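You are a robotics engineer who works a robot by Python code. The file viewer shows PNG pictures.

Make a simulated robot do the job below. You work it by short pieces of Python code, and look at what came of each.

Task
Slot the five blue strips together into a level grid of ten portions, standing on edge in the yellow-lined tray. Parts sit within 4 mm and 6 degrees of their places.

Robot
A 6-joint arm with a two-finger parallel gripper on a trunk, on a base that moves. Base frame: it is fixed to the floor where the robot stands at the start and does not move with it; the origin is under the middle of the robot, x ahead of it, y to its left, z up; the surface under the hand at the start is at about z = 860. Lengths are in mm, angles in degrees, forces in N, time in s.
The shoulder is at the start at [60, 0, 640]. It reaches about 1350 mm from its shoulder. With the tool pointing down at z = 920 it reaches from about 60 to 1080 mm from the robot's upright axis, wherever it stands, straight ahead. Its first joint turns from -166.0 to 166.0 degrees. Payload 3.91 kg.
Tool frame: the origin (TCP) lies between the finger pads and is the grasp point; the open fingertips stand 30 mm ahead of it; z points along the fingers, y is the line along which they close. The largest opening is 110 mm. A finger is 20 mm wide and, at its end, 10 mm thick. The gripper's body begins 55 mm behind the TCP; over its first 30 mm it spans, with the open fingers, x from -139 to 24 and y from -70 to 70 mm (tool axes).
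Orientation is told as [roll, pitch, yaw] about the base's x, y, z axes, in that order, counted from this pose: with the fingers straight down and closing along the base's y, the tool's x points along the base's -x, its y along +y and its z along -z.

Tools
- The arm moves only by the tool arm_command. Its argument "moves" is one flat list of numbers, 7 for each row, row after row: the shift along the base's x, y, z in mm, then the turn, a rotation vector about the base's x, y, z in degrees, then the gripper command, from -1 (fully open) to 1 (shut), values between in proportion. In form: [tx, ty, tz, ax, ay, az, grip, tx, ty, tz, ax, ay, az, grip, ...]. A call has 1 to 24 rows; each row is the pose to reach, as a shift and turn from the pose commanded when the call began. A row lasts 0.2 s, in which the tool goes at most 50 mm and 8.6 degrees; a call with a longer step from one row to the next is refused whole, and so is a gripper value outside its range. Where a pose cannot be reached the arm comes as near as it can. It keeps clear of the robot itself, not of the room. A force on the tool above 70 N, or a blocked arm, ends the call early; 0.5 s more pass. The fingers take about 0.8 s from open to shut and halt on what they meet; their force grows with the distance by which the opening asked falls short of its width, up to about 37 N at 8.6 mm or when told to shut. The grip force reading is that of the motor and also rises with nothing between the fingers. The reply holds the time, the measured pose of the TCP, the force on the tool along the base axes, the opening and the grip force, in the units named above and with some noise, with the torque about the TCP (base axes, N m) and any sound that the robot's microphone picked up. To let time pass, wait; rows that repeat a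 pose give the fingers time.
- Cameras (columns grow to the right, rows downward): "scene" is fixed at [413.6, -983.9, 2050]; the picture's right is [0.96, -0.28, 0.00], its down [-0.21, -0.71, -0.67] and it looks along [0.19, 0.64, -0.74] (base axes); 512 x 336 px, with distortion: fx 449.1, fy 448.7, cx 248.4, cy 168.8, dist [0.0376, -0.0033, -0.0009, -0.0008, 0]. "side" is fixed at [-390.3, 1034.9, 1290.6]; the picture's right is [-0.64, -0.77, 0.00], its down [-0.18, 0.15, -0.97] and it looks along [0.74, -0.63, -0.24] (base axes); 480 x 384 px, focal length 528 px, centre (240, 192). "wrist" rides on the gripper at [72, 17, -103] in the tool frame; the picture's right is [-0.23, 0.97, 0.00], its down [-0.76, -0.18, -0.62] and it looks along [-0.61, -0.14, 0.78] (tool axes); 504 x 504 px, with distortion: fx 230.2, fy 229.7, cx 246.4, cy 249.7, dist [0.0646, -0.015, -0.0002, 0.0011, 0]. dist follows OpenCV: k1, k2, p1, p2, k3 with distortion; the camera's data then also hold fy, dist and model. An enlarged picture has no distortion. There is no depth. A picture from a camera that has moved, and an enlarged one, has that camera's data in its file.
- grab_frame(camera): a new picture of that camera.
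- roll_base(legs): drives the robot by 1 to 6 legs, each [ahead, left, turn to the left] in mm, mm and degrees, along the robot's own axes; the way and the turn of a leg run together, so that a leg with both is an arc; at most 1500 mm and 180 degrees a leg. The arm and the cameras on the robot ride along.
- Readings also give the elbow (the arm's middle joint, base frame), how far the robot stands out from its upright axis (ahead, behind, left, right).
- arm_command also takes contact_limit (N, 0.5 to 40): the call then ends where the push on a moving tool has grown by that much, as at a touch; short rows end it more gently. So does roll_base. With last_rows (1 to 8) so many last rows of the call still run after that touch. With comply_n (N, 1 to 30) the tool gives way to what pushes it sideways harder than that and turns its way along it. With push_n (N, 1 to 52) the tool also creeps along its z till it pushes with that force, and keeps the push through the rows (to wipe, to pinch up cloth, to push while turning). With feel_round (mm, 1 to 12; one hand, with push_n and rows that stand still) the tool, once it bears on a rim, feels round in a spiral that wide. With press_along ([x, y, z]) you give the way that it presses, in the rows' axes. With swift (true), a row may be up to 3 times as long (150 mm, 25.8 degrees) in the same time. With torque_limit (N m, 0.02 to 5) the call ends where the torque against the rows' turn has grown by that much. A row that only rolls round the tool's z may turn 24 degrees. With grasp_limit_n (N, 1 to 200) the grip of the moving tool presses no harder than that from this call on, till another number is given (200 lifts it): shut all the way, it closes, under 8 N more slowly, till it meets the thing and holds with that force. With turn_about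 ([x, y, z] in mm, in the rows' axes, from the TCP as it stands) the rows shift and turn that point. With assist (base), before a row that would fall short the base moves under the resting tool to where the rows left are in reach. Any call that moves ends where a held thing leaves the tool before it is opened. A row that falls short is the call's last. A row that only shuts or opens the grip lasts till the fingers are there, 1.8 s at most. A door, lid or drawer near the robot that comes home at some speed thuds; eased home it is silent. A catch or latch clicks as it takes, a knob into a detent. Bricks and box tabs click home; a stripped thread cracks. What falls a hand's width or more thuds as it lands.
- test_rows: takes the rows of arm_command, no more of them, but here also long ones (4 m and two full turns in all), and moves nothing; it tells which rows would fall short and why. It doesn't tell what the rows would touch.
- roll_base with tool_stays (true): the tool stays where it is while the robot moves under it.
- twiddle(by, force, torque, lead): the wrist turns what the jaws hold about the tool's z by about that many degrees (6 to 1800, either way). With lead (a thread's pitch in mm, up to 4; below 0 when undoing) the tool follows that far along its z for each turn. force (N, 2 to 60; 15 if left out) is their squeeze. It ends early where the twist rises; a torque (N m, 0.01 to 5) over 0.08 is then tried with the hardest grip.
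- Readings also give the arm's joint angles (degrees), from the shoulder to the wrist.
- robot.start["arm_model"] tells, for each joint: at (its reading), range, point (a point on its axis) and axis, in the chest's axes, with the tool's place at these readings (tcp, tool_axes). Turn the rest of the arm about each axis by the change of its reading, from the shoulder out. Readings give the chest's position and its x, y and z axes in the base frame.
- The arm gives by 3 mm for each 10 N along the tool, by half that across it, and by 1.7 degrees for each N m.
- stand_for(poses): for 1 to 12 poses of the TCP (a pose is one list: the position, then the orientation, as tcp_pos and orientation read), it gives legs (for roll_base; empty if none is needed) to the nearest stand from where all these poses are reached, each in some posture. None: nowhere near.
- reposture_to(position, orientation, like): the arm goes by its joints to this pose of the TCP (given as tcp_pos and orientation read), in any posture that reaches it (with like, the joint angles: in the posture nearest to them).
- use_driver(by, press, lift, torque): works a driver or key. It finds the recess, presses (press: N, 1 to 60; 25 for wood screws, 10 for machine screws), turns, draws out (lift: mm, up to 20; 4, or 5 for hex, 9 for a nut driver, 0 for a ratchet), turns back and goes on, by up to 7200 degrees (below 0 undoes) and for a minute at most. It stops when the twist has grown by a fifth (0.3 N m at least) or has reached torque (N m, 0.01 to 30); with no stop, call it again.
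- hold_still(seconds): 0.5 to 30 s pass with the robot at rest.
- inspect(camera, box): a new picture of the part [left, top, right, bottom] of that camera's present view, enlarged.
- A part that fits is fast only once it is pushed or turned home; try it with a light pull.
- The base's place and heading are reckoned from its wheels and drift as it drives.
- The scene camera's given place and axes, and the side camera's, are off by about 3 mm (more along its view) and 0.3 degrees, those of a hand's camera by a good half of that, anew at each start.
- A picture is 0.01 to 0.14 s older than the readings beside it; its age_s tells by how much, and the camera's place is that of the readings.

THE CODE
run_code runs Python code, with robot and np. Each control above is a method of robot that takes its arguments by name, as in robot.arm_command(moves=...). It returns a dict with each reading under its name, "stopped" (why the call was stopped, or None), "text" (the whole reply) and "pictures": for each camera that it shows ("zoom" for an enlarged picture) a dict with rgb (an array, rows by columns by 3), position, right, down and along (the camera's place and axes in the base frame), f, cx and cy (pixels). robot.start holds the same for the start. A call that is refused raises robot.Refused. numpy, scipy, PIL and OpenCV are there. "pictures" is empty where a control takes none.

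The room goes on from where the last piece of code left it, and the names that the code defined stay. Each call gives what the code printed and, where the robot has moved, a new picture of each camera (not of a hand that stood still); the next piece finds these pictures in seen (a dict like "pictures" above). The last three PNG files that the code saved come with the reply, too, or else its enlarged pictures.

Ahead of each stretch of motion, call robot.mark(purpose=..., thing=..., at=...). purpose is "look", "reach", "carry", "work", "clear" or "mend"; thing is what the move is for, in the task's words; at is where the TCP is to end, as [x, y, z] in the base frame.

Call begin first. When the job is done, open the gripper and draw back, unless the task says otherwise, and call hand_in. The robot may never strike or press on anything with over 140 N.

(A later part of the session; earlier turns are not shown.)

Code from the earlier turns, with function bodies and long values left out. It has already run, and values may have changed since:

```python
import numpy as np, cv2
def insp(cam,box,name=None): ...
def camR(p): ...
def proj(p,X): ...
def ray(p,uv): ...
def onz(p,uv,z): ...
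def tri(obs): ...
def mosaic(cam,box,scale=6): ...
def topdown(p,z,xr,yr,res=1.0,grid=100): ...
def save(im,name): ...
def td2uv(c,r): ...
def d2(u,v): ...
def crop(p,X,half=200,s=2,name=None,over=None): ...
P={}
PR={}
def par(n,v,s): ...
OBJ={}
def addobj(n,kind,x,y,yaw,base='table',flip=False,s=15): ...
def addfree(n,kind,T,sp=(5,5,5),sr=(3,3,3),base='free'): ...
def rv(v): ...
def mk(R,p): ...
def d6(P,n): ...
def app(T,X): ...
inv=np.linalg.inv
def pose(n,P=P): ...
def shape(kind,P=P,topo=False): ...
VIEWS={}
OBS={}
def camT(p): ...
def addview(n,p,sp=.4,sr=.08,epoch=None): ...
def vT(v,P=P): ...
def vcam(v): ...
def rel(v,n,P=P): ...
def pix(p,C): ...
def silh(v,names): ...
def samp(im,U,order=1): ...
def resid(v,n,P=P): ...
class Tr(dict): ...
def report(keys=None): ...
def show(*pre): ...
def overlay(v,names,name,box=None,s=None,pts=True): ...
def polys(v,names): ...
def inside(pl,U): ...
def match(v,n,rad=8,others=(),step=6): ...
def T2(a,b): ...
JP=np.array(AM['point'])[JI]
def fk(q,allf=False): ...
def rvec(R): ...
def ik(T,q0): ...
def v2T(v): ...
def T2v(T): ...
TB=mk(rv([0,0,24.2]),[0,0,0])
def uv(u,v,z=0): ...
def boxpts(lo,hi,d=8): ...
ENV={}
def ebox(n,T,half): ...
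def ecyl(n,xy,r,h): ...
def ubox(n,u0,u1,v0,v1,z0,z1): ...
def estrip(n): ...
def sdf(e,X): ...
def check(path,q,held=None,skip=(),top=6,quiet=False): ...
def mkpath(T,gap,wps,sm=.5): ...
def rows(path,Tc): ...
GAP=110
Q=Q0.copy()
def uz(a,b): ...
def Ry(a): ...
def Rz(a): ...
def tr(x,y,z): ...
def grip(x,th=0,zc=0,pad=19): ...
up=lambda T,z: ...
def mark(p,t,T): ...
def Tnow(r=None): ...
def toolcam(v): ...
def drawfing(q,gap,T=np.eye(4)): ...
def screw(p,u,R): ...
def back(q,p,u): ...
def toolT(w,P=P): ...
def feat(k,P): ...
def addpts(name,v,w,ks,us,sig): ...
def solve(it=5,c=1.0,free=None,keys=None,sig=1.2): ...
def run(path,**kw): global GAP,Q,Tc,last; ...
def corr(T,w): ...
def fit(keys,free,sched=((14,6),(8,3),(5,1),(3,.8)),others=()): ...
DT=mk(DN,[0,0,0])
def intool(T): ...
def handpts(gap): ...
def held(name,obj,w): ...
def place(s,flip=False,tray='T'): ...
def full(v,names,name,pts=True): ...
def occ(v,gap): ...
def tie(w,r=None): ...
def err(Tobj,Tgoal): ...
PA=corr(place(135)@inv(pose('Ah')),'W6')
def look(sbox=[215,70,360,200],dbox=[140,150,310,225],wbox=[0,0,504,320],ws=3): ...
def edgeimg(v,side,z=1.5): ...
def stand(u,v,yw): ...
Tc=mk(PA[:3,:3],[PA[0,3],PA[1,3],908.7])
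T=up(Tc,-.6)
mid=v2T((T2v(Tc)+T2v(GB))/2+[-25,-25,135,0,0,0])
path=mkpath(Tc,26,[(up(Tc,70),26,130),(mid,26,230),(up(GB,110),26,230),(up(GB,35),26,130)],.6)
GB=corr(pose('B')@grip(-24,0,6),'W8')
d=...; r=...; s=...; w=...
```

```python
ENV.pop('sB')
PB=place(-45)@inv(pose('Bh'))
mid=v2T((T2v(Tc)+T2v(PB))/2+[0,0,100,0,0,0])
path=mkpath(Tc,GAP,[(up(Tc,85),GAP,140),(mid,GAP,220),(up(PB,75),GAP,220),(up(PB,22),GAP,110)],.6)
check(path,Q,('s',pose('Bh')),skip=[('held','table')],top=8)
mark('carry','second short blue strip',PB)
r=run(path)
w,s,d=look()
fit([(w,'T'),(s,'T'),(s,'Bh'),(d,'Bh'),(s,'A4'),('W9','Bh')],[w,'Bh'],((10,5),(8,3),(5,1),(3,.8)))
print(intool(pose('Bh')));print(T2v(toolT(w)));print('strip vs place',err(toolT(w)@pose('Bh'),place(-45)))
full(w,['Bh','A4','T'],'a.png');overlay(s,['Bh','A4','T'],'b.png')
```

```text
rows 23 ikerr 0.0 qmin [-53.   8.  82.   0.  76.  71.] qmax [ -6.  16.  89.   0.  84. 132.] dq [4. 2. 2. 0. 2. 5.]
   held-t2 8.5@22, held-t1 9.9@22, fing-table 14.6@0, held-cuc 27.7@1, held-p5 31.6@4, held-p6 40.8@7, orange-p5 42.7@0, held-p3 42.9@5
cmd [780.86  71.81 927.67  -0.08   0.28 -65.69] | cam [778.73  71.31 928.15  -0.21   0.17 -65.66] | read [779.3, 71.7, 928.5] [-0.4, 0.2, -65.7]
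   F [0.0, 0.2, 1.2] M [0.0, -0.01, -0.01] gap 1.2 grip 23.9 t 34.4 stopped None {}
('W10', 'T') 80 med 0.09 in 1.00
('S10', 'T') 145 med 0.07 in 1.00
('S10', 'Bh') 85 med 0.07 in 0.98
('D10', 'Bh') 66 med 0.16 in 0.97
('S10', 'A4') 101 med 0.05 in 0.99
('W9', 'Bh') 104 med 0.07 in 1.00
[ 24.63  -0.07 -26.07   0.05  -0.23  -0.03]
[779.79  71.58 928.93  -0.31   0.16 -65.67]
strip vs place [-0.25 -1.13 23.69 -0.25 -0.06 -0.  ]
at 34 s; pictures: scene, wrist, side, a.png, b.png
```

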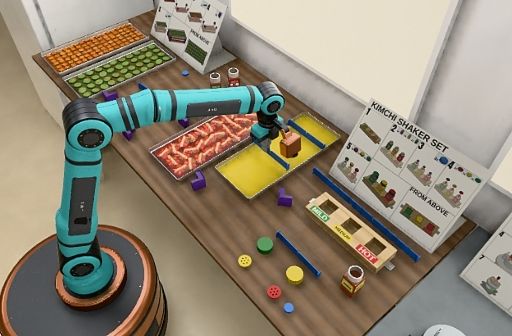

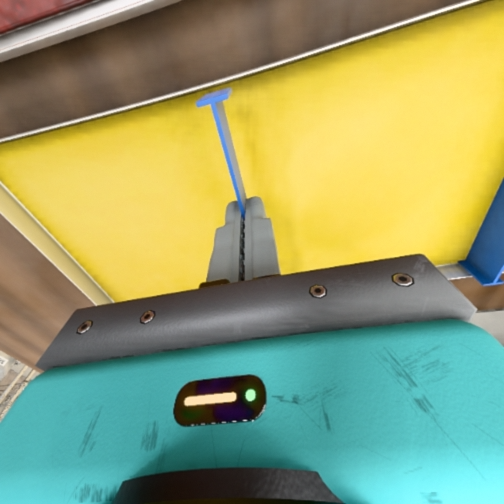

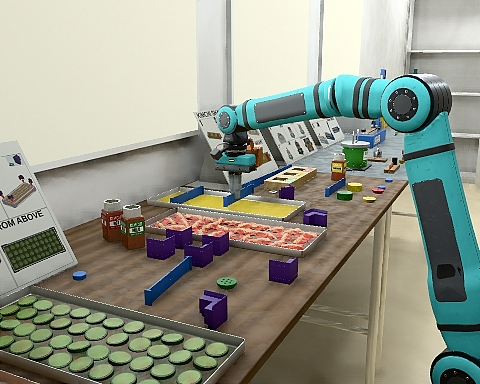

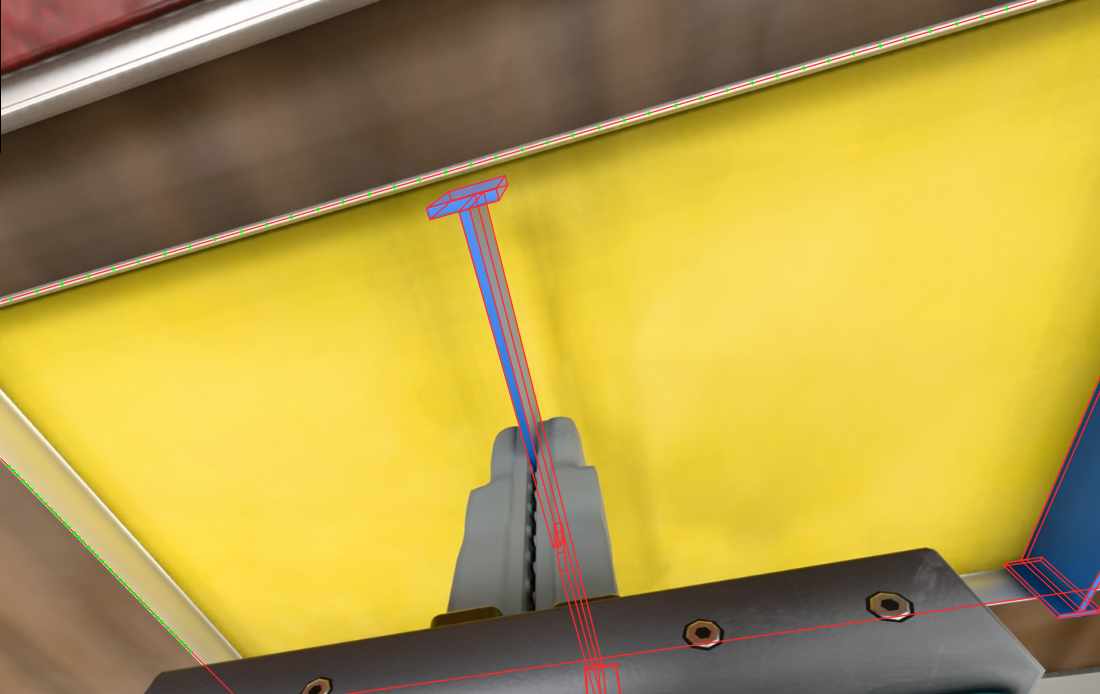

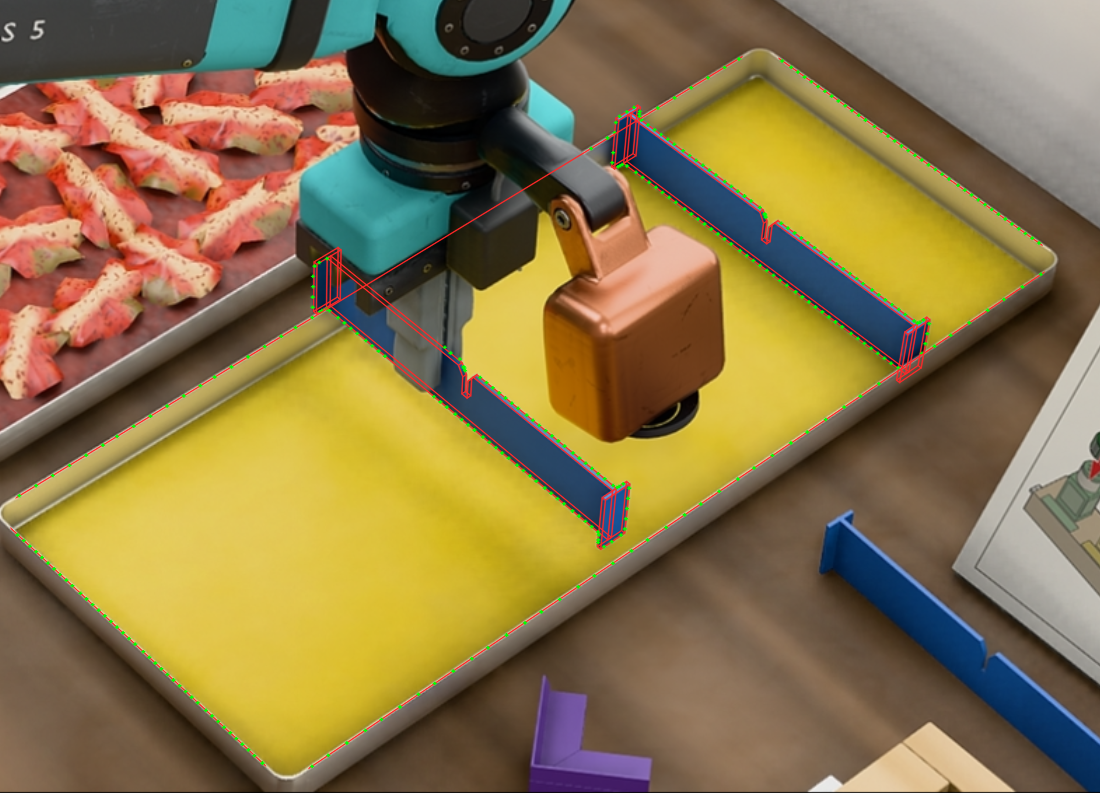

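```python
def corr(T,w,k=.6):
    """command for the true pose T, given the view w taken at the present command"""
    A=toolT(w);return mk(rv(k*rvec(Tc[:3,:3]@A[:3,:3].T))@T[:3,:3],T[:3,3]+Tc[:3,3]-A[:3,3])
PB=corr(place(-45)@inv(pose('Bh')),w)
mark('carry','second short blue strip',PB)
r=run(mkpath(Tc,GAP,[(up(PB,17),GAP,24),(up(PB,2),GAP,24),(PB,GAP,8)],.3),contact_limit=4)
w,s,d=look()
fit([(w,'T'),(s,'T'),(s,'Bh'),(d,'Bh')],[w],((10,5),(8,3),(5,1),(3,.8)))
print(T2v(toolT(w)));print('strip vs place',err(toolT(w)@pose('Bh'),place(-45)))
addview('DU',mosaic('side',[320,80,480,384],3));q=vcam('DU');im=q['rgb'].copy()
_,Ts=fk(Q,True);sh,el=app(Ts[0],JP[1]),app(Ts[1],JP[2]);ax=(el-sh)/np.linalg.norm(el-sh)
nrm=np.cross(ax,(sh+el)/2-q['position']);nrm/=np.linalg.norm(nrm)
for rr,col in[(0,(255,255,0)),(50,(255,0,0)),(-50,(255,0,0)),(75,(255,0,255)),(-75,(255,0,255))]:
    U=proj(q,[sh+rr*nrm,el+rr*nrm]).astype(int);cv2.line(im,tuple(map(int,U[0])),tuple(map(int,U[1])),col,1)
for l in(100,200,300,400,500): cv2.putText(im,str(l),tuple(map(int,proj(q,sh+l*ax)[0])),0,.5,(255,255,0),1)
save(im,'a.png')
for th in(0,10,15):
    T=pose('L')@grip(0,th,6);qq=check([(T,26)],Q,skip=['sL'])
```

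```text
cmd [781.89  71.96 904.     0.08   0.29 -65.68] | cam [779.82  71.88 904.86   0.16   0.23 -65.7 ] | read [781.6, 72.6, 904.5] [0.0, 0.3, -65.7]
   F [0.1, -0.3, 1.6] M [0.1, 0.06, 0.03] gap 1.2 grip 24.2 t 36.3 stopped None {}
('W11', 'T') 73 med 0.06 in 1.00
('S11', 'T') 143 med 0.07 in 1.00
('S11', 'Bh') 74 med 0.11 in 0.99
('D11', 'Bh') 60 med 0.15 in 0.97
[781.56  71.66 905.56   0.07   0.23 -65.67]
strip vs place [ 0.37  0.69  0.29  0.12  0.01 -0.  ]
rows 1 ikerr 0.0 qmin [15. 42. 47.  0. 91. 53.] qmax [15. 42. 47.  0. 91. 53.] dq 
   upper-table 9.5@0, fing-table 10.1@0, fing-rack 14.9@0, fing-Rb 22.2@0, body-Rb 34.4@0, orange-Rb 46.2@0
rows 1 ikerr 0.0 qmin [13. 39. 53. -8. 82. 56.] qmax [13. 39. 53. -8. 82. 56.] dq 
   fing-table 8.5@0, fing-rack 15.2@0, fing-Rb 21.8@0, upper-table 24.1@0, body-Rb 31.2@0, orange-Rb 53.1@0
rows 1 ikerr 0.0 qmin [ 12.  37.  56. -13.  78.  58.] qmax [ 12.  37.  56. -13.  78.  58.] dq 
   fing-table 7.9@0, fing-rack 15.0@0, fing-Rb 21.7@0, body-Rb 29.2@0, upper-table 30.7@0, body-rack 52.2@0
at 36 s; pictures: scene, wrist, side, a.png
```

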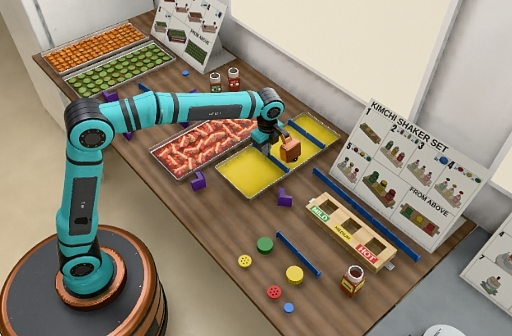

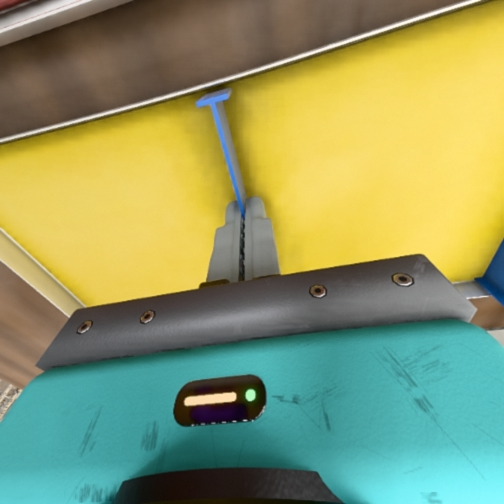

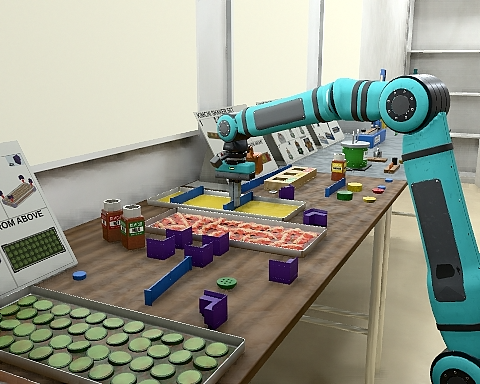

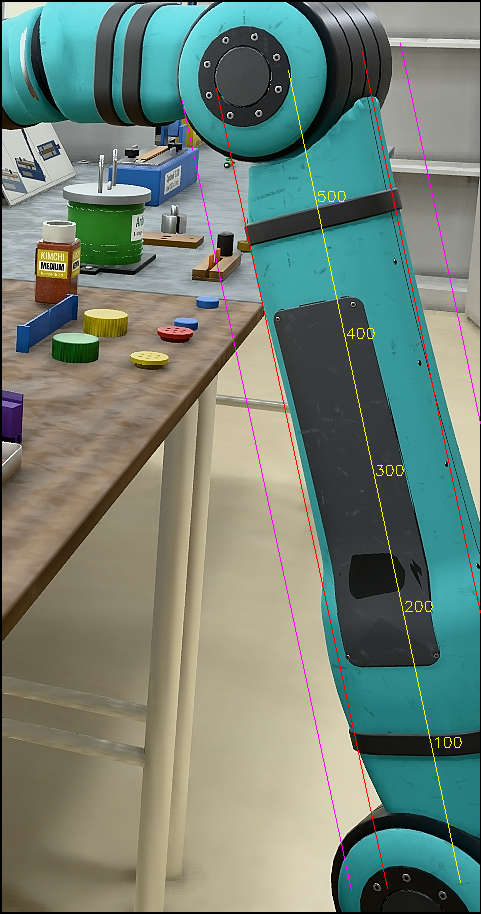

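```python
mark('clear','second short blue strip',up(Tc,55))
r=run([(Tc,26)])
addobj('B4','s',*place(-45)[:2,3],T2v(place(-45)@DT)[5],base='tray');estrip('B4')
GL=pose('L')@grip(0,8,4)
mid=v2T((T2v(Tc)+T2v(GL))/2+[0,0,95,0,0,0])
path=mkpath(Tc,26,[(up(Tc,55),26,130),(mid,26,220),(up(GL,80),26,220),(up(GL,38),26,110)],.6)
check(path,Q,skip=['sB']);print(robot.test_rows(moves=rows(path+[(GL,26)],Tc))['text'])
mark('reach','long blue strip',GL)
r=run(path)
w,s,d=look(sbox=[215,100,430,270],dbox=[140,150,310,225],wbox=[130,0,340,300],ws=4)
fit([(w,'L')],[w],((22,10),(14,6),(8,3),(5,1),(3,.8)))
fit([(s,'B4'),(d,'B4'),(s,'T'),(s,'A4')],['B4'])
print('B vs place',err(pose('B4'),place(-45)))
print(T2v(toolT(w)));print('tool vs grasp',err(toolT(w)@DT,GL@DT))
overlay(w,['L'],'a.png');overlay(s,['A4','B4','T'],'b.png')
```

```text
cmd [781.89  71.96 904.     0.08   0.29 -65.68] | cam [779.52  71.67 904.45   0.1    0.25 -65.7 ] | read [781.3, 72.4, 904.1] [0.0, 0.2, -65.6]
   F [0.3, 0.7, 0.6] M [0.01, -0.03, 0.01] gap 25.7 grip 0.0 t 37.1 stopped None {'mean force': [0.25, -0.01, 0.4]}
rows 17 ikerr 0.0 qmin [-6. 13. 45. -7. 76. 55.] qmax [14. 40. 91.  0. 91. 71.] dq [2. 4. 6. 1. 2. 2.]
   upper-table 16.6@14, fing-table 18.0@0, fing-sL 18.0@16, fing-rack 23.1@16, fing-Rb 39.3@16, body-Rb 49.9@16
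every row is in reach
cmd [1001.23 -253.83  935.93   -0.     -8.    -68.52] | cam [ 999.9  -253.44  936.3    -0.     -7.98  -68.34] | read [1002.3, -253.1, 935.7] [-0.2, -7.9, -68.2]
   F [0.4, -0.3, 0.5] M [-0.01, 0.01, 0.0] gap 25.7 grip 0.1 t 41.7 stopped None {}
('W12', 'L') 155 med 0.08 in 1.00
('S12', 'B4') 22 med 0.40 in 0.82
('D12', 'B4') 75 med 0.12 in 0.99
('S12', 'T') 107 med 0.09 in 1.00
('S12', 'A4') 66 med 0.06 in 1.00
B vs place [-0.45  0.91  0.02  0.    0.    0.15]
[1001.47 -253.31  935.73    0.05   -7.99  -68.35]
tool vs grasp [ 4.87  0.42 37.49  0.07  0.01  0.17]
at 42 s; pictures: scene, wrist, side, a.png, b.png
```

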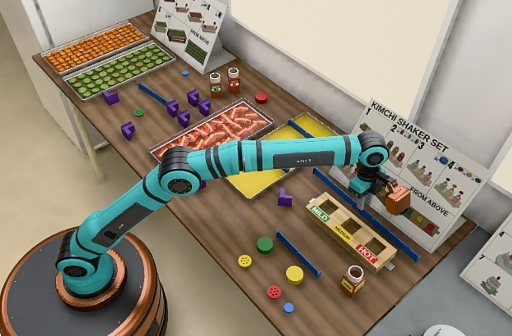

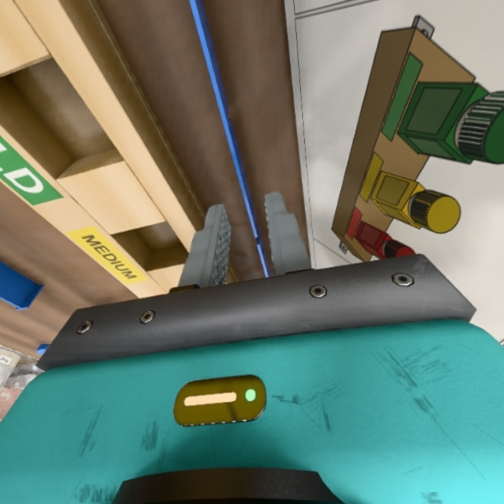

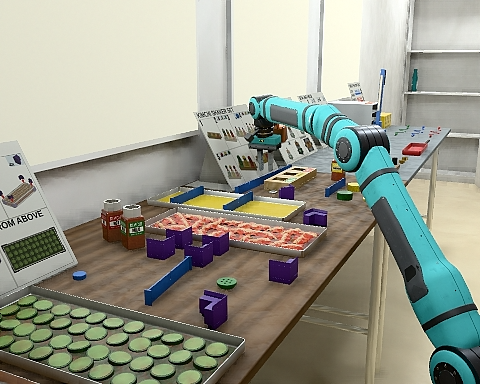

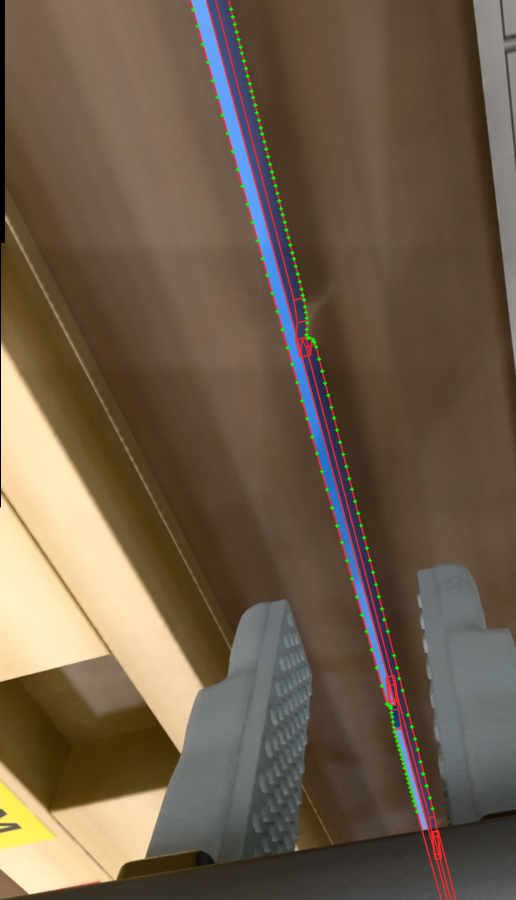

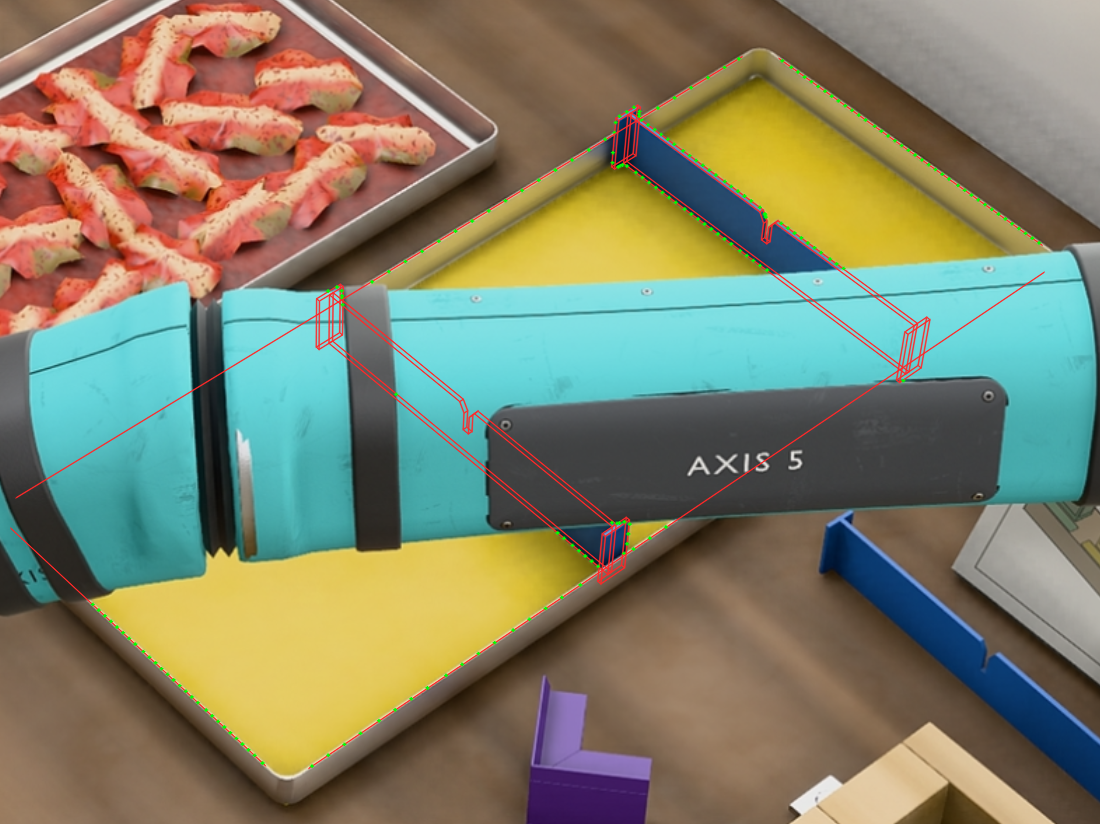

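```python
GL=corr(pose('L')@grip(0,8,4),w)
mark('reach','long blue strip',GL)
r=run(mkpath(Tc,26,[(GL,26,60)],.4))
if not r['stopped'] and np.linalg.norm(r['wrist_force'])<3:
    r=run([(Tc,.6)],grasp_limit_n=200)
    w,s,d=look([300,155,430,270],[225,155,305,200],[130,0,340,300],4)
    held('Lh','L',w)
    for i in(0,2): PR[f'Lh.p{i}']=(0,1.2)
    fit([(w,'Lh'),(s,'Lh'),(d,'Lh')],['Lh',w]);print(intool(pose('Lh')));overlay(w,['Lh'],'a.png');overlay(s,['Lh'],'b.png');wL=w
    print(err(toolT(w)@pose('Lh'),pose('L')))
```

```text
cmd [1000.98 -254.36  898.12   -0.03   -8.01  -68.63] | cam [1000.29 -253.67  899.94    0.01   -7.94  -68.34] | read [999.9, -254.0, 898.3] [-0.2, -7.9, -68.2]
   F [-0.3, -0.6, -0.3] M [0.01, 0.0, 0.02] gap 25.7 grip 0.1 t 43.3 stopped None {}
cmd [1000.98 -254.36  898.12   -0.03   -8.01  -68.63] | cam [1000.52 -253.36  900.21   -0.02   -7.92  -68.35] | read [1000.2, -253.7, 898.4] [-0.2, -7.8, -68.3]
   F [-0.8, 0.3, -0.3] M [-0.03, -0.03, -0.01] gap 0.7 grip 37.1 t 43.8 stopped None {'mean force': [-0.28, -0.04, -0.07]}
('W13', 'Lh') 115 med 0.10 in 0.99
('S13', 'Lh') 216 med 0.05 in 1.00
('D13', 'Lh') 93 med 0.12 in 0.99
[ -0.57  -0.15 -24.31   0.01   7.95  -0.07]
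[-0.08 -1.03 -0.02 -0.04  0.02  0.12]
at 44 s; pictures: scene, wrist, side, a.png, b.png
```

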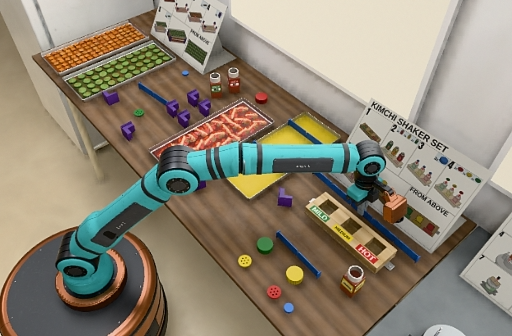

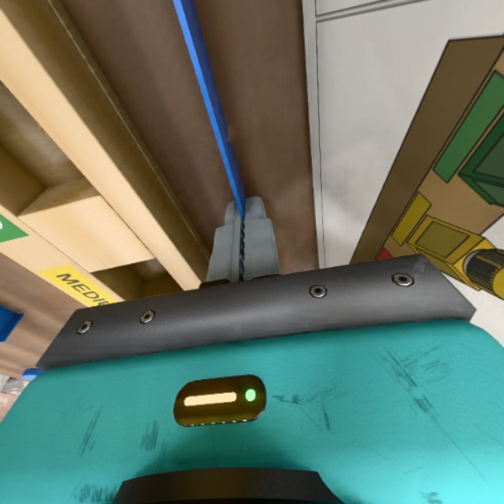

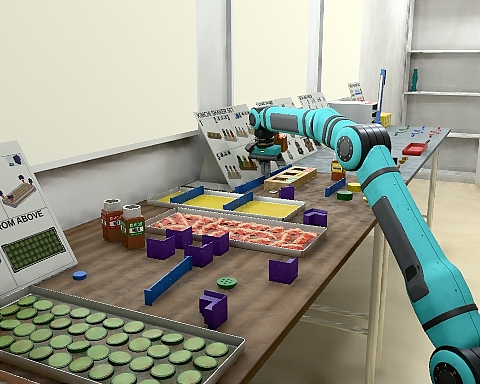

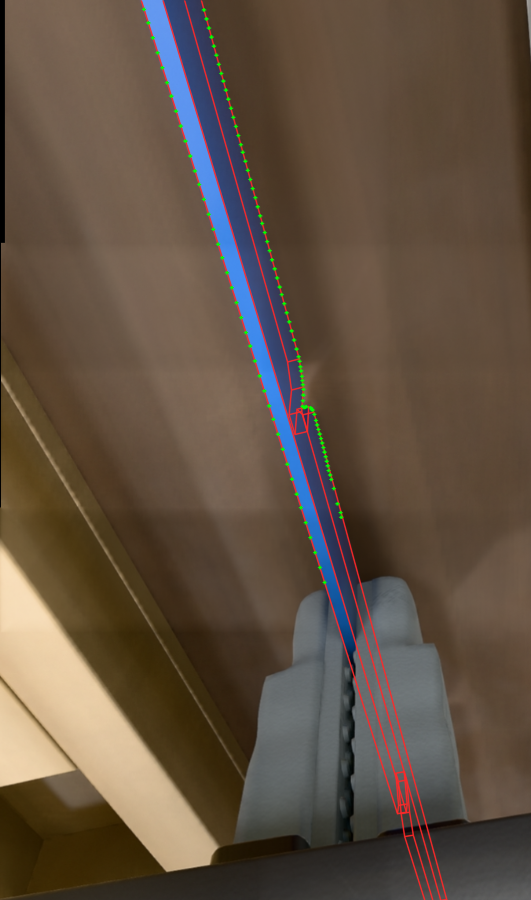

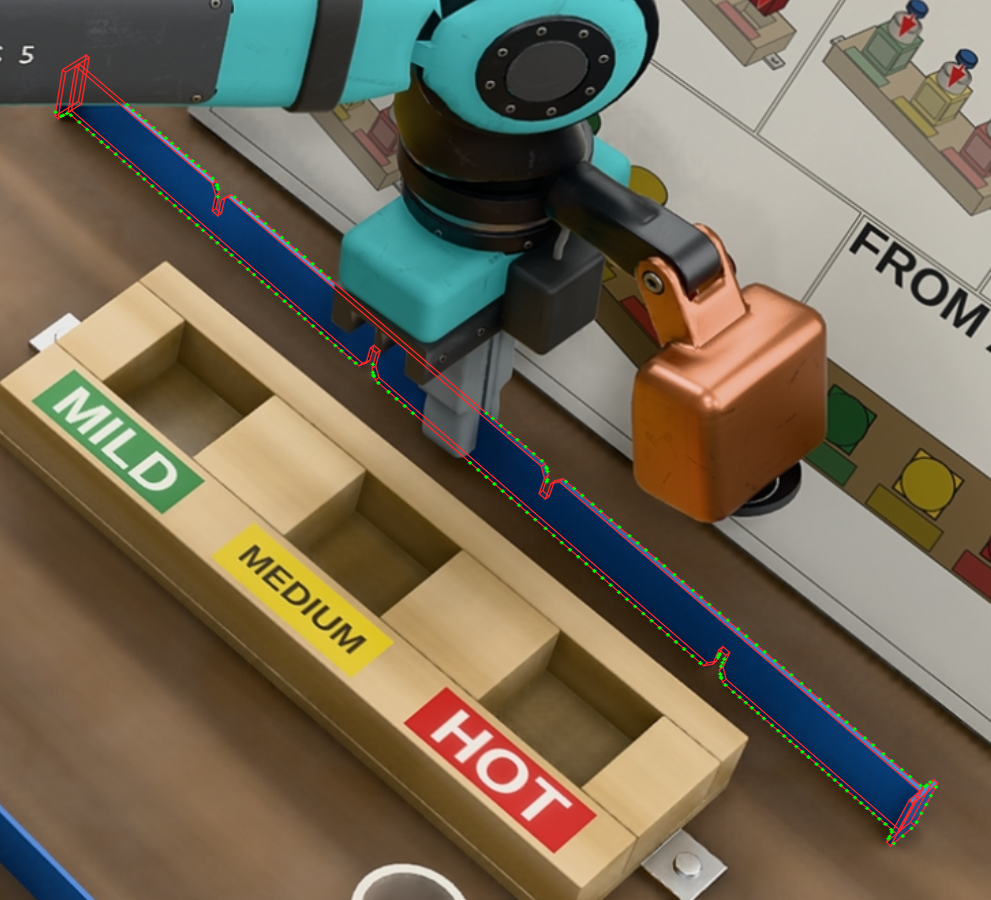

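```python
ENV.pop('sL')
def sp(u,v,z,yw): return mk(rv([0,0,yw+24.2]),uv(u,v,z))
placeL=lambda tray='T': pose(tray)@tr(0,0,P['zf']+15)
iH=inv(pose('Lh'));PL=placeL()@iH
print(app(inv(TB),pose('L')[:3,3]),app(inv(TB),placeL()[:3,3]))
path=mkpath(Tc,GAP,[(up(Tc,50),GAP,120),(sp(775,-610,950,-91)@iH,GAP,170),(sp(745,-440,960,-72)@iH,GAP,210,35),(sp(765,-310,960,-32)@iH,GAP,210,38),(up(PL,65),GAP,200,38),(up(PL,35),GAP,100)],.5)
check(path,Q,('l',pose('Lh')),skip=[('held','table'),('fing','table')],top=10)
print(robot.test_rows(moves=rows(path[:24],Tc))['text'])
```

```text
[ 809.06 -644.59  875.11] [ 786.58 -279.09  879.11]
rows 22 ikerr 0.0 qmin [ -4.  14.  48.  -7.  72. -21.] qmax [14. 39. 86.  3. 88. 55.] dq [2. 4. 6. 1. 2. 7.]
   held-Rb -3.0@12, held-Rb2 2.0@13, held-sB 5.0@21, held-sA 5.5@21, upper-table 20.3@1, held-t3 21.6@21, held-t4 21.7@21, held-rack 24.6@2, fing-rack 27.8@0, body-Rb 33.6@0
every row is in reach
at 44 s; pictures: scene, wrist, side
```

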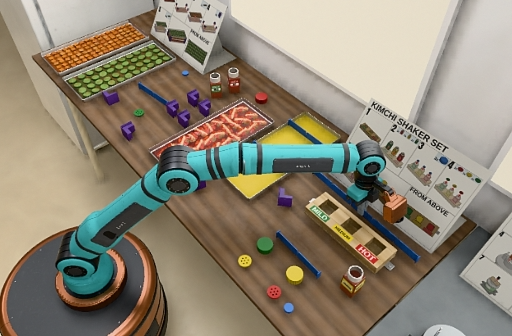

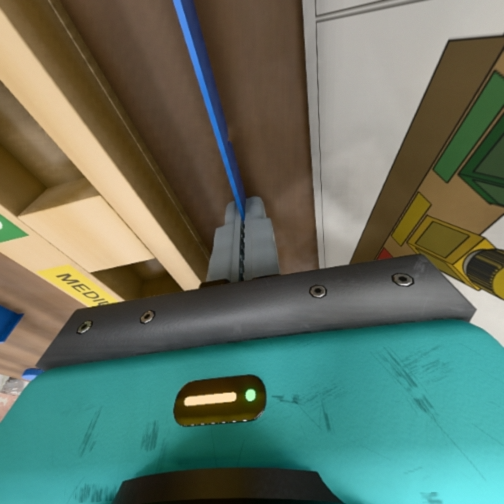

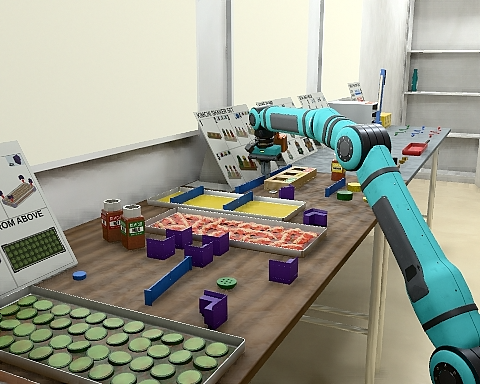

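```python
path=mkpath(Tc,GAP,[(up(Tc,50),GAP,120),(sp(765,-610,952,-91)@iH,GAP,170),(sp(715,-430,962,-75)@iH,GAP,210,35),(sp(725,-285,962,-42)@iH,GAP,210,38),(up(PL,65),GAP,200,38),(up(PL,35),GAP,100)],.5)
check(path,Q,('l',pose('Lh')),skip=[('held','table'),('fing','table')],top=10)
```

```text
rows 23 ikerr 0.0 qmin [ -4.  10.  48.  -7.  72. -21.] qmax [14. 39. 88.  3. 88. 55.] dq [2. 4. 6. 1. 2. 8.]
   held-sB 5.0@22, held-sA 5.5@22, held-Rb 13.9@13, upper-table 20.3@1, held-t3 21.6@22, held-t4 21.7@22, held-rack 24.1@2, fing-rack 27.8@0, body-Rb 33.6@0, fing-Rb 35.2@0
at 44 s; pictures: none, as the robot has not moved
```

```python
path=mkpath(Tc,GAP,[(up(Tc,50),GAP,120),(sp(765,-610,952,-91)@iH,GAP,170),(sp(705,-425,962,-77)@iH,GAP,215,35),(sp(712,-275,962,-44)@iH,GAP,215,38),(up(PL,65),GAP,200,38),(up(PL,35),GAP,100)],.5)
check(path,Q,('l',pose('Lh')),skip=[('held','table'),('fing','table')],top=10)
X=boxpts([-223,-7,-15],[223,7,15]);m=min(sdf(ENV[e],app(T@pose('Lh'),X)).min() for T,g in path for e in('Rb','Rb2'));print(m)
assert m>22 and len(path)<=24
mark('carry','long blue strip',PL)
r=run(path)
w,s,d=look()
full(w,['Lh','A4','B4','T'],'a.png');overlay(s,['Lh','A4','B4','T'],'b.png');overlay(d,['Lh','A4','B4','T'],'c.png')
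```

```text
rows 23 ikerr 0.0 qmin [ -4.   9.  48.  -7.  72. -21.] qmax [14. 39. 89.  3. 88. 55.] dq [2. 4. 6. 1. 2. 8.]
   held-sB 5.0@22, held-sA 5.5@22, upper-table 20.3@1, held-t3 21.6@22, held-t4 21.7@22, held-rack 24.0@2, fing-rack 28.0@0, held-Rb 28.6@13, body-Rb 33.8@0, held-wall 35.2@21
28.772035879005774
cmd [829.24  66.86 938.26  -0.02  -7.95  24.37] | cam [827.04  66.3  938.16   0.02  -8.03  24.36] | read [830.3, 66.5, 936.9] [-0.1, -8.0, 24.3]
   F [-0.8, -0.4, -0.2] M [0.01, 0.0, 0.01] gap 0.7 grip 37.4 t 49.8 stopped None {}
at 50 s; pictures: scene, wrist, side, a.png, b.png, c.png
```

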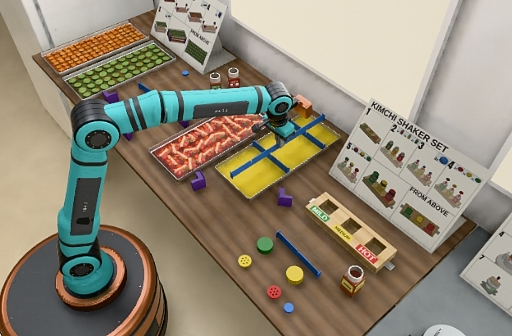

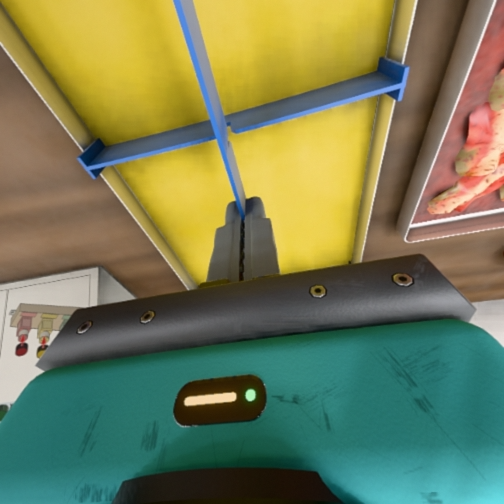

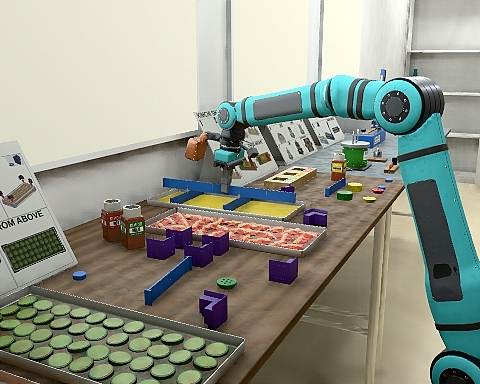

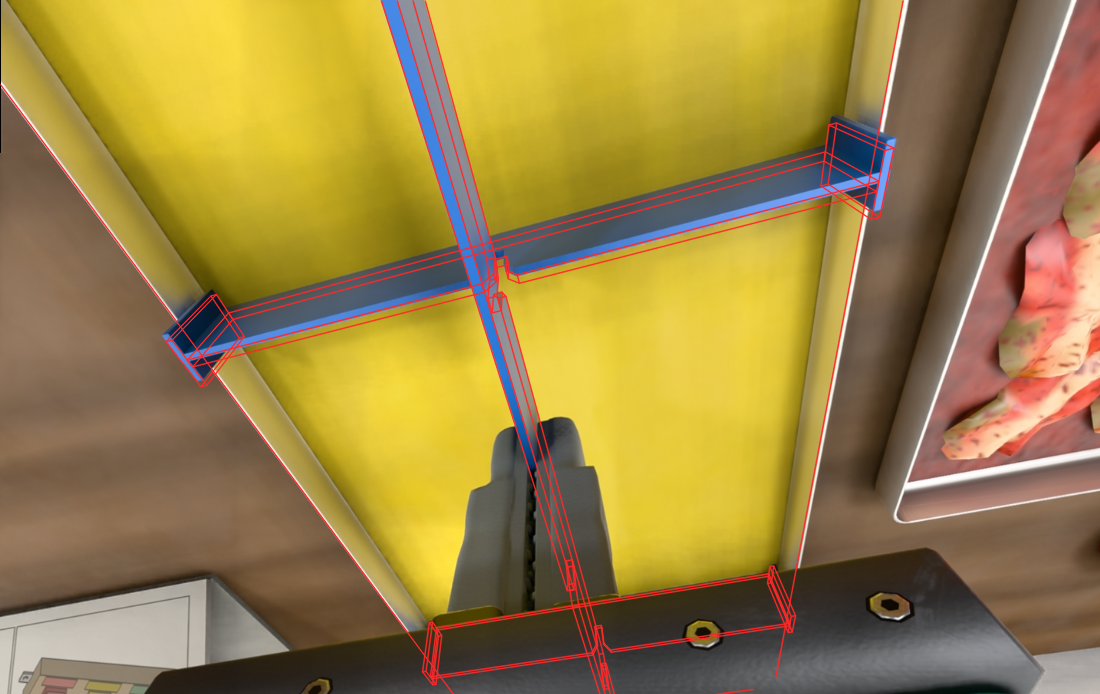

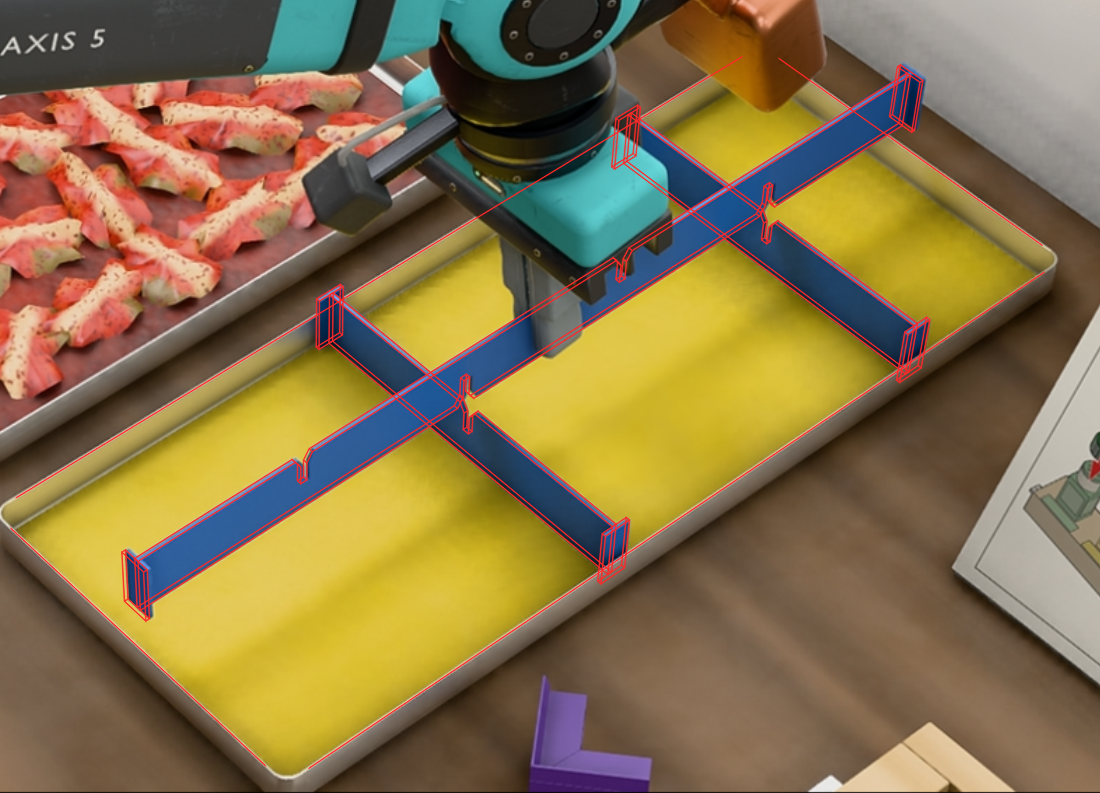

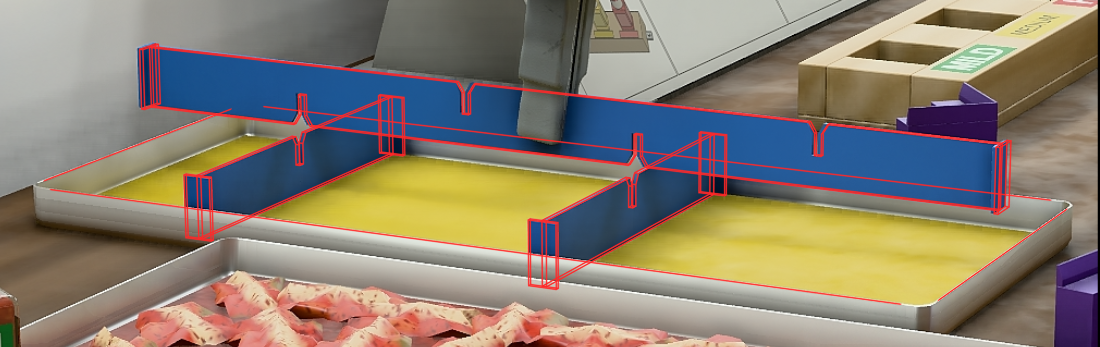

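```python
import inspect as _i
def match(v,n,rad=8,others=(),step=6):
    p=VIEWS[v];kind=OBJ[n]['kind'];V,E,F=shape(kind,P,True);C=app(rel(v,n),V)
    h,w=p['rgb'].shape[:2];out=[]
    pl=polys(v,[k for k in set([n,*others]) if OBJ[k]['kind']!='tray'])
    s=np.arange(-rad-4,rad+4.01,.5);red=np.ascontiguousarray(p['rgb'][...,0])
    for i,j in E:
        A,B=C[i],C[j]
        if max(A[2],B[2])<25: continue
        if A[2]<25:A=A+(B-A)*(25-A[2])/(B[2]-A[2])
        if B[2]<25:B=B+(A-B)*(25-B[2])/(A[2]-B[2])
        a,b=pix(p,np.array([A,B]));l=np.linalg.norm(b-a)
        if l<7: continue
        d=(b-a)/l;nn=np.array([-d[1],d[0]])
        U=a+np.linspace(3,l-3,max(2,int(l/2)))[:,None]*d
        U=U[(U[:,0]>rad+8)&(U[:,0]<w-rad-8)&(U[:,1]>rad+8)&(U[:,1]<h-rad-8)]
        if 'occ' in p: U=U[p['occ'][U[:,1].astype(int),U[:,0].astype(int)]==0]
        if len(U)==0: continue
        if kind=='tray':
            ok=~(inside(pl,U)|inside(pl,U+6*nn)|inside(pl,U-6*nn));SG=np.zeros(len(U))
        else:
            ip,im_=inside(pl,U+.03*nn),inside(pl,U-.03*nn);SG=np.where(im_,1,-1)
            ok=(ip!=im_)&~inside(pl,U+2*SG[:,None]*nn)&~inside(pl,U+4*SG[:,None]*nn)
        U,SG=U[ok],SG[ok]
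        if len(U)==0: continue
        ii=np.unique(np.linspace(0,len(U)-1,int(np.clip(len(U)*2/step,3,40))).astype(int))
        for u,sg in zip(U[ii],SG[ii]):
            if kind=='tray':
                g=samp(p['lum'],u+s[:,None]*nn)
                if samp(red,u+s[:,None]*nn).min()<1: continue
                k=int(np.clip(round(2*(1.5+1.0*p['f']/C[[i,j],2].mean())),4,8))
                r=np.minimum(g[8:-8]-g[8-k:len(g)-8-k],g[8:-8]-g[8+k:len(g)-8+k]);q=r.argmax()
                if r[q]<14 or q in(0,len(r)-1): continue
                seg=g[8+q-k:8+q+k+1];ww=np.clip(seg-(max(seg[0],seg[-1])+seg.max())/2,0,None)
                out.append((i,j,*(u+nn*(ww@s[8+q-k:8+q+k+1]/ww.sum())),0))
            else:
                g=samp(p['blue'],u+s[:,None]*nn*sg);gi,go=g[3:-13],g[14:-2]
                r=(g[4:-12]-g[12:-4])*(((gi>22)&(go<20))|((gi>-25)&(go<-100)&(p['cam']=='wrist')));q=r.argmax()
                if r[q]<22 or q in(0,len(r)-1): continue
                seg=g[q+2:q+15];ww=np.clip(-np.diff(seg),0,None)**2
                out.append((i,j,*(u+nn*sg*(ww@(s[q+2:q+14]+.25)/ww.sum())),sg))
    if out: OBS[(v,n)]=np.array(out)
    else: OBS.pop((v,n),None)
    return len(out)
OBS.pop(('S12','B4'))
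keys=[(w,'T'),(w,'B4'),(w,'Lh'),(s,'T'),(s,'Lh'),(s,'A4'),(s,'B4'),(d,'Lh'),(d,'A4'),(d,'B4')]
fit(keys,[w,'Lh','B4'],((12,5),(8,3),(5,1),(3,.8)))
solve(3,.7);report(keys);show('dims')
TLn=toolT(w)@pose('Lh')
print('in hand',intool(pose('Lh')));print('L vs place',err(TLn,placeL()));print('A',err(pose('A4'),place(135)),'B',err(pose('B4'),place(-45)))
for n,x in(('A4',1.5),('B4',-.5)): print(n,'short slot minus long slot',app(inv(TLn),pose(n)[:3,3])-[x*P['pitch'],0,0])
crop(vcam(w),pose('B4')[:3,3]+[0,0,15],(130,110),4,'a.png');
```

```text
('W14', 'T') 80 med 0.13 in 1.00
('W14', 'B4') 206 med 0.13 in 0.99
('W14', 'Lh') 110 med 0.10 in 1.00
('S14', 'T') 138 med 0.08 in 1.00
('S14', 'Lh') 196 med 0.11 in 0.99
('S14', 'A4') 70 med 0.04 in 0.99
('S14', 'B4') 93 med 0.06 in 0.99
('D14', 'Lh') 257 med 0.11 in 1.00
('D14', 'A4') 57 med 0.07 in 0.98
('D14', 'B4') 52 med 0.09 in 0.98
('W14', 'T') 80 med 0.09 in 1.00
('W14', 'B4') 206 med 0.12 in 0.99
('W14', 'Lh') 110 med 0.23 in 1.00
('S14', 'T') 138 med 0.06 in 1.00
('S14', 'Lh') 196 med 0.10 in 0.99
('S14', 'A4') 70 med 0.05 in 0.99
('S14', 'B4') 93 med 0.10 in 0.99
('D14', 'Lh') 257 med 0.11 in 1.00
('D14', 'A4') 57 med 0.08 in 0.98
('D14', 'B4') 52 med 0.08 in 0.98
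zt=859.71±0.45, Ls=181.27±0.17, Ll=446.40±0.42, H=30.04±0.08, t=2.11±0.04, Wf=13.71±0.05, tf=1.88±0.04, sw=3.09±0.15, cw=9.12±0.31, ch=4.80±0.30, sd=15.20±0.43, pitch=89.98±0.11, TL=453.31±0.42, TW=188.75±0.17, TH=19.55±0.11, zf=3.93±0.08
in hand [ -0.51  -0.04 -23.93  -0.06   7.86  -0.02]
L vs place [-0.43  0.18 35.27 -0.14 -0.17 -0.03]
A [-0.14  0.36  0.02  0.    0.    0.16] B [-0.07  1.04  0.02  0.    0.    0.11]
A4 short slot minus long slot [  0.71   0.13 -35.64]
B4 short slot minus long slot [  1.36  -0.04 -35.12]
at 50 s; pictures: a.png
```

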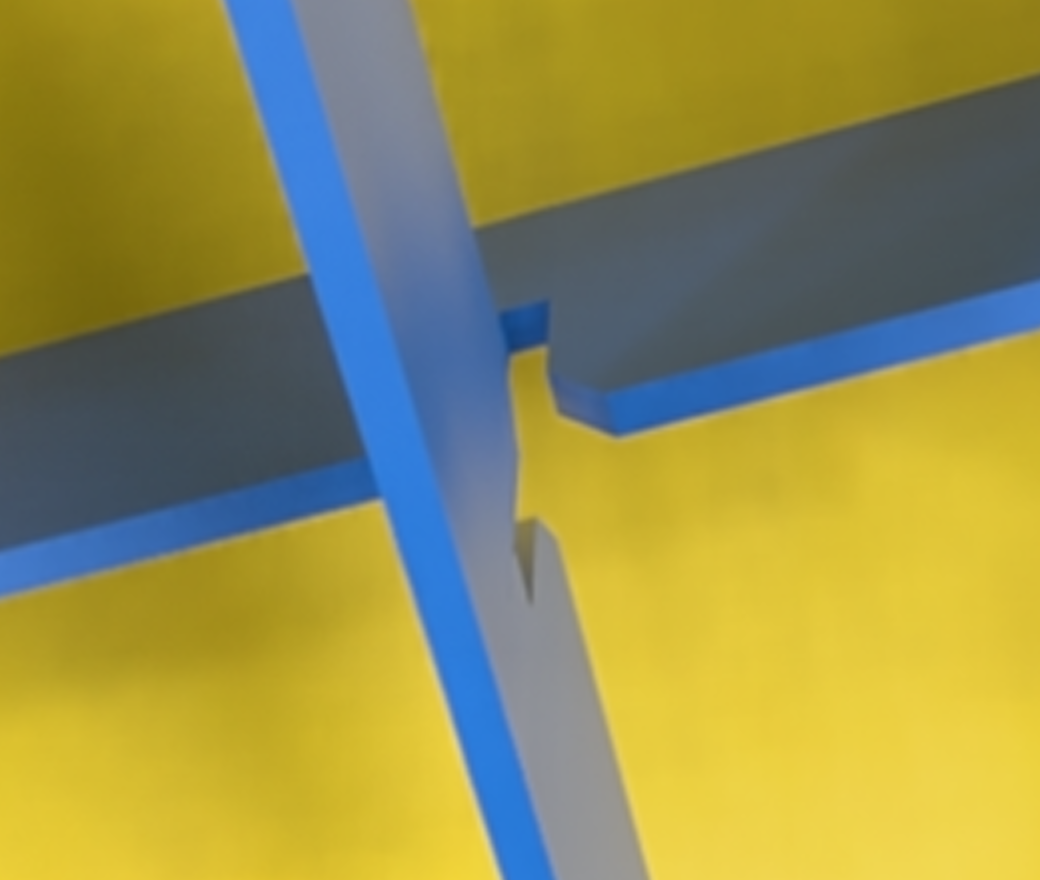

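```python
PL=corr(placeL()@tr(.5,.1,0)@inv(pose('Lh')),w,.5)
mark('work','long blue strip',PL)
r=run(mkpath(Tc,GAP,[(up(PL,29),GAP,20),(up(PL,3),GAP,16),(PL,GAP,8)],.3),contact_limit=5)
w,s,d=look()
keys=[(w,'T'),(w,'Lh'),(s,'T'),(s,'Lh'),(d,'Lh')]
fit(keys,[w],((10,5),(8,3),(5,1),(3,.8)),others=['A4','B4'])
print('L vs place',err(toolT(w)@pose('Lh'),placeL()))
full(w,['Lh','B4'],'a.png',False);overlay(s,['Lh','A4','B4','T'],'b.png',pts=False);save(VIEWS[d]['rgb'],'c.png')
```

```text
cmd [830.21  67.15 903.     0.09  -7.82  24.35] | cam [826.41  65.31 904.39   0.03  -8.12  24.26] | read [829.1, 67.7, 902.9] [-0.1, -8.0, 24.3]
   F [0.6, -0.2, -0.8] M [0.0, 0.01, -0.03] gap 0.7 grip 36.9 t 52.8 stopped None {}
('W15', 'T') 80 med 0.13 in 1.00
('W15', 'Lh') 64 med 0.44 in 1.00
('S15', 'T') 127 med 0.06 in 1.00
('S15', 'Lh') 183 med 0.06 in 1.00
('D15', 'Lh') 200 med 0.12 in 1.00
L vs place [-0.2   0.07  0.96 -0.23 -0.17 -0.04]
at 53 s; pictures: scene, wrist, side, a.png, b.png, c.png
```

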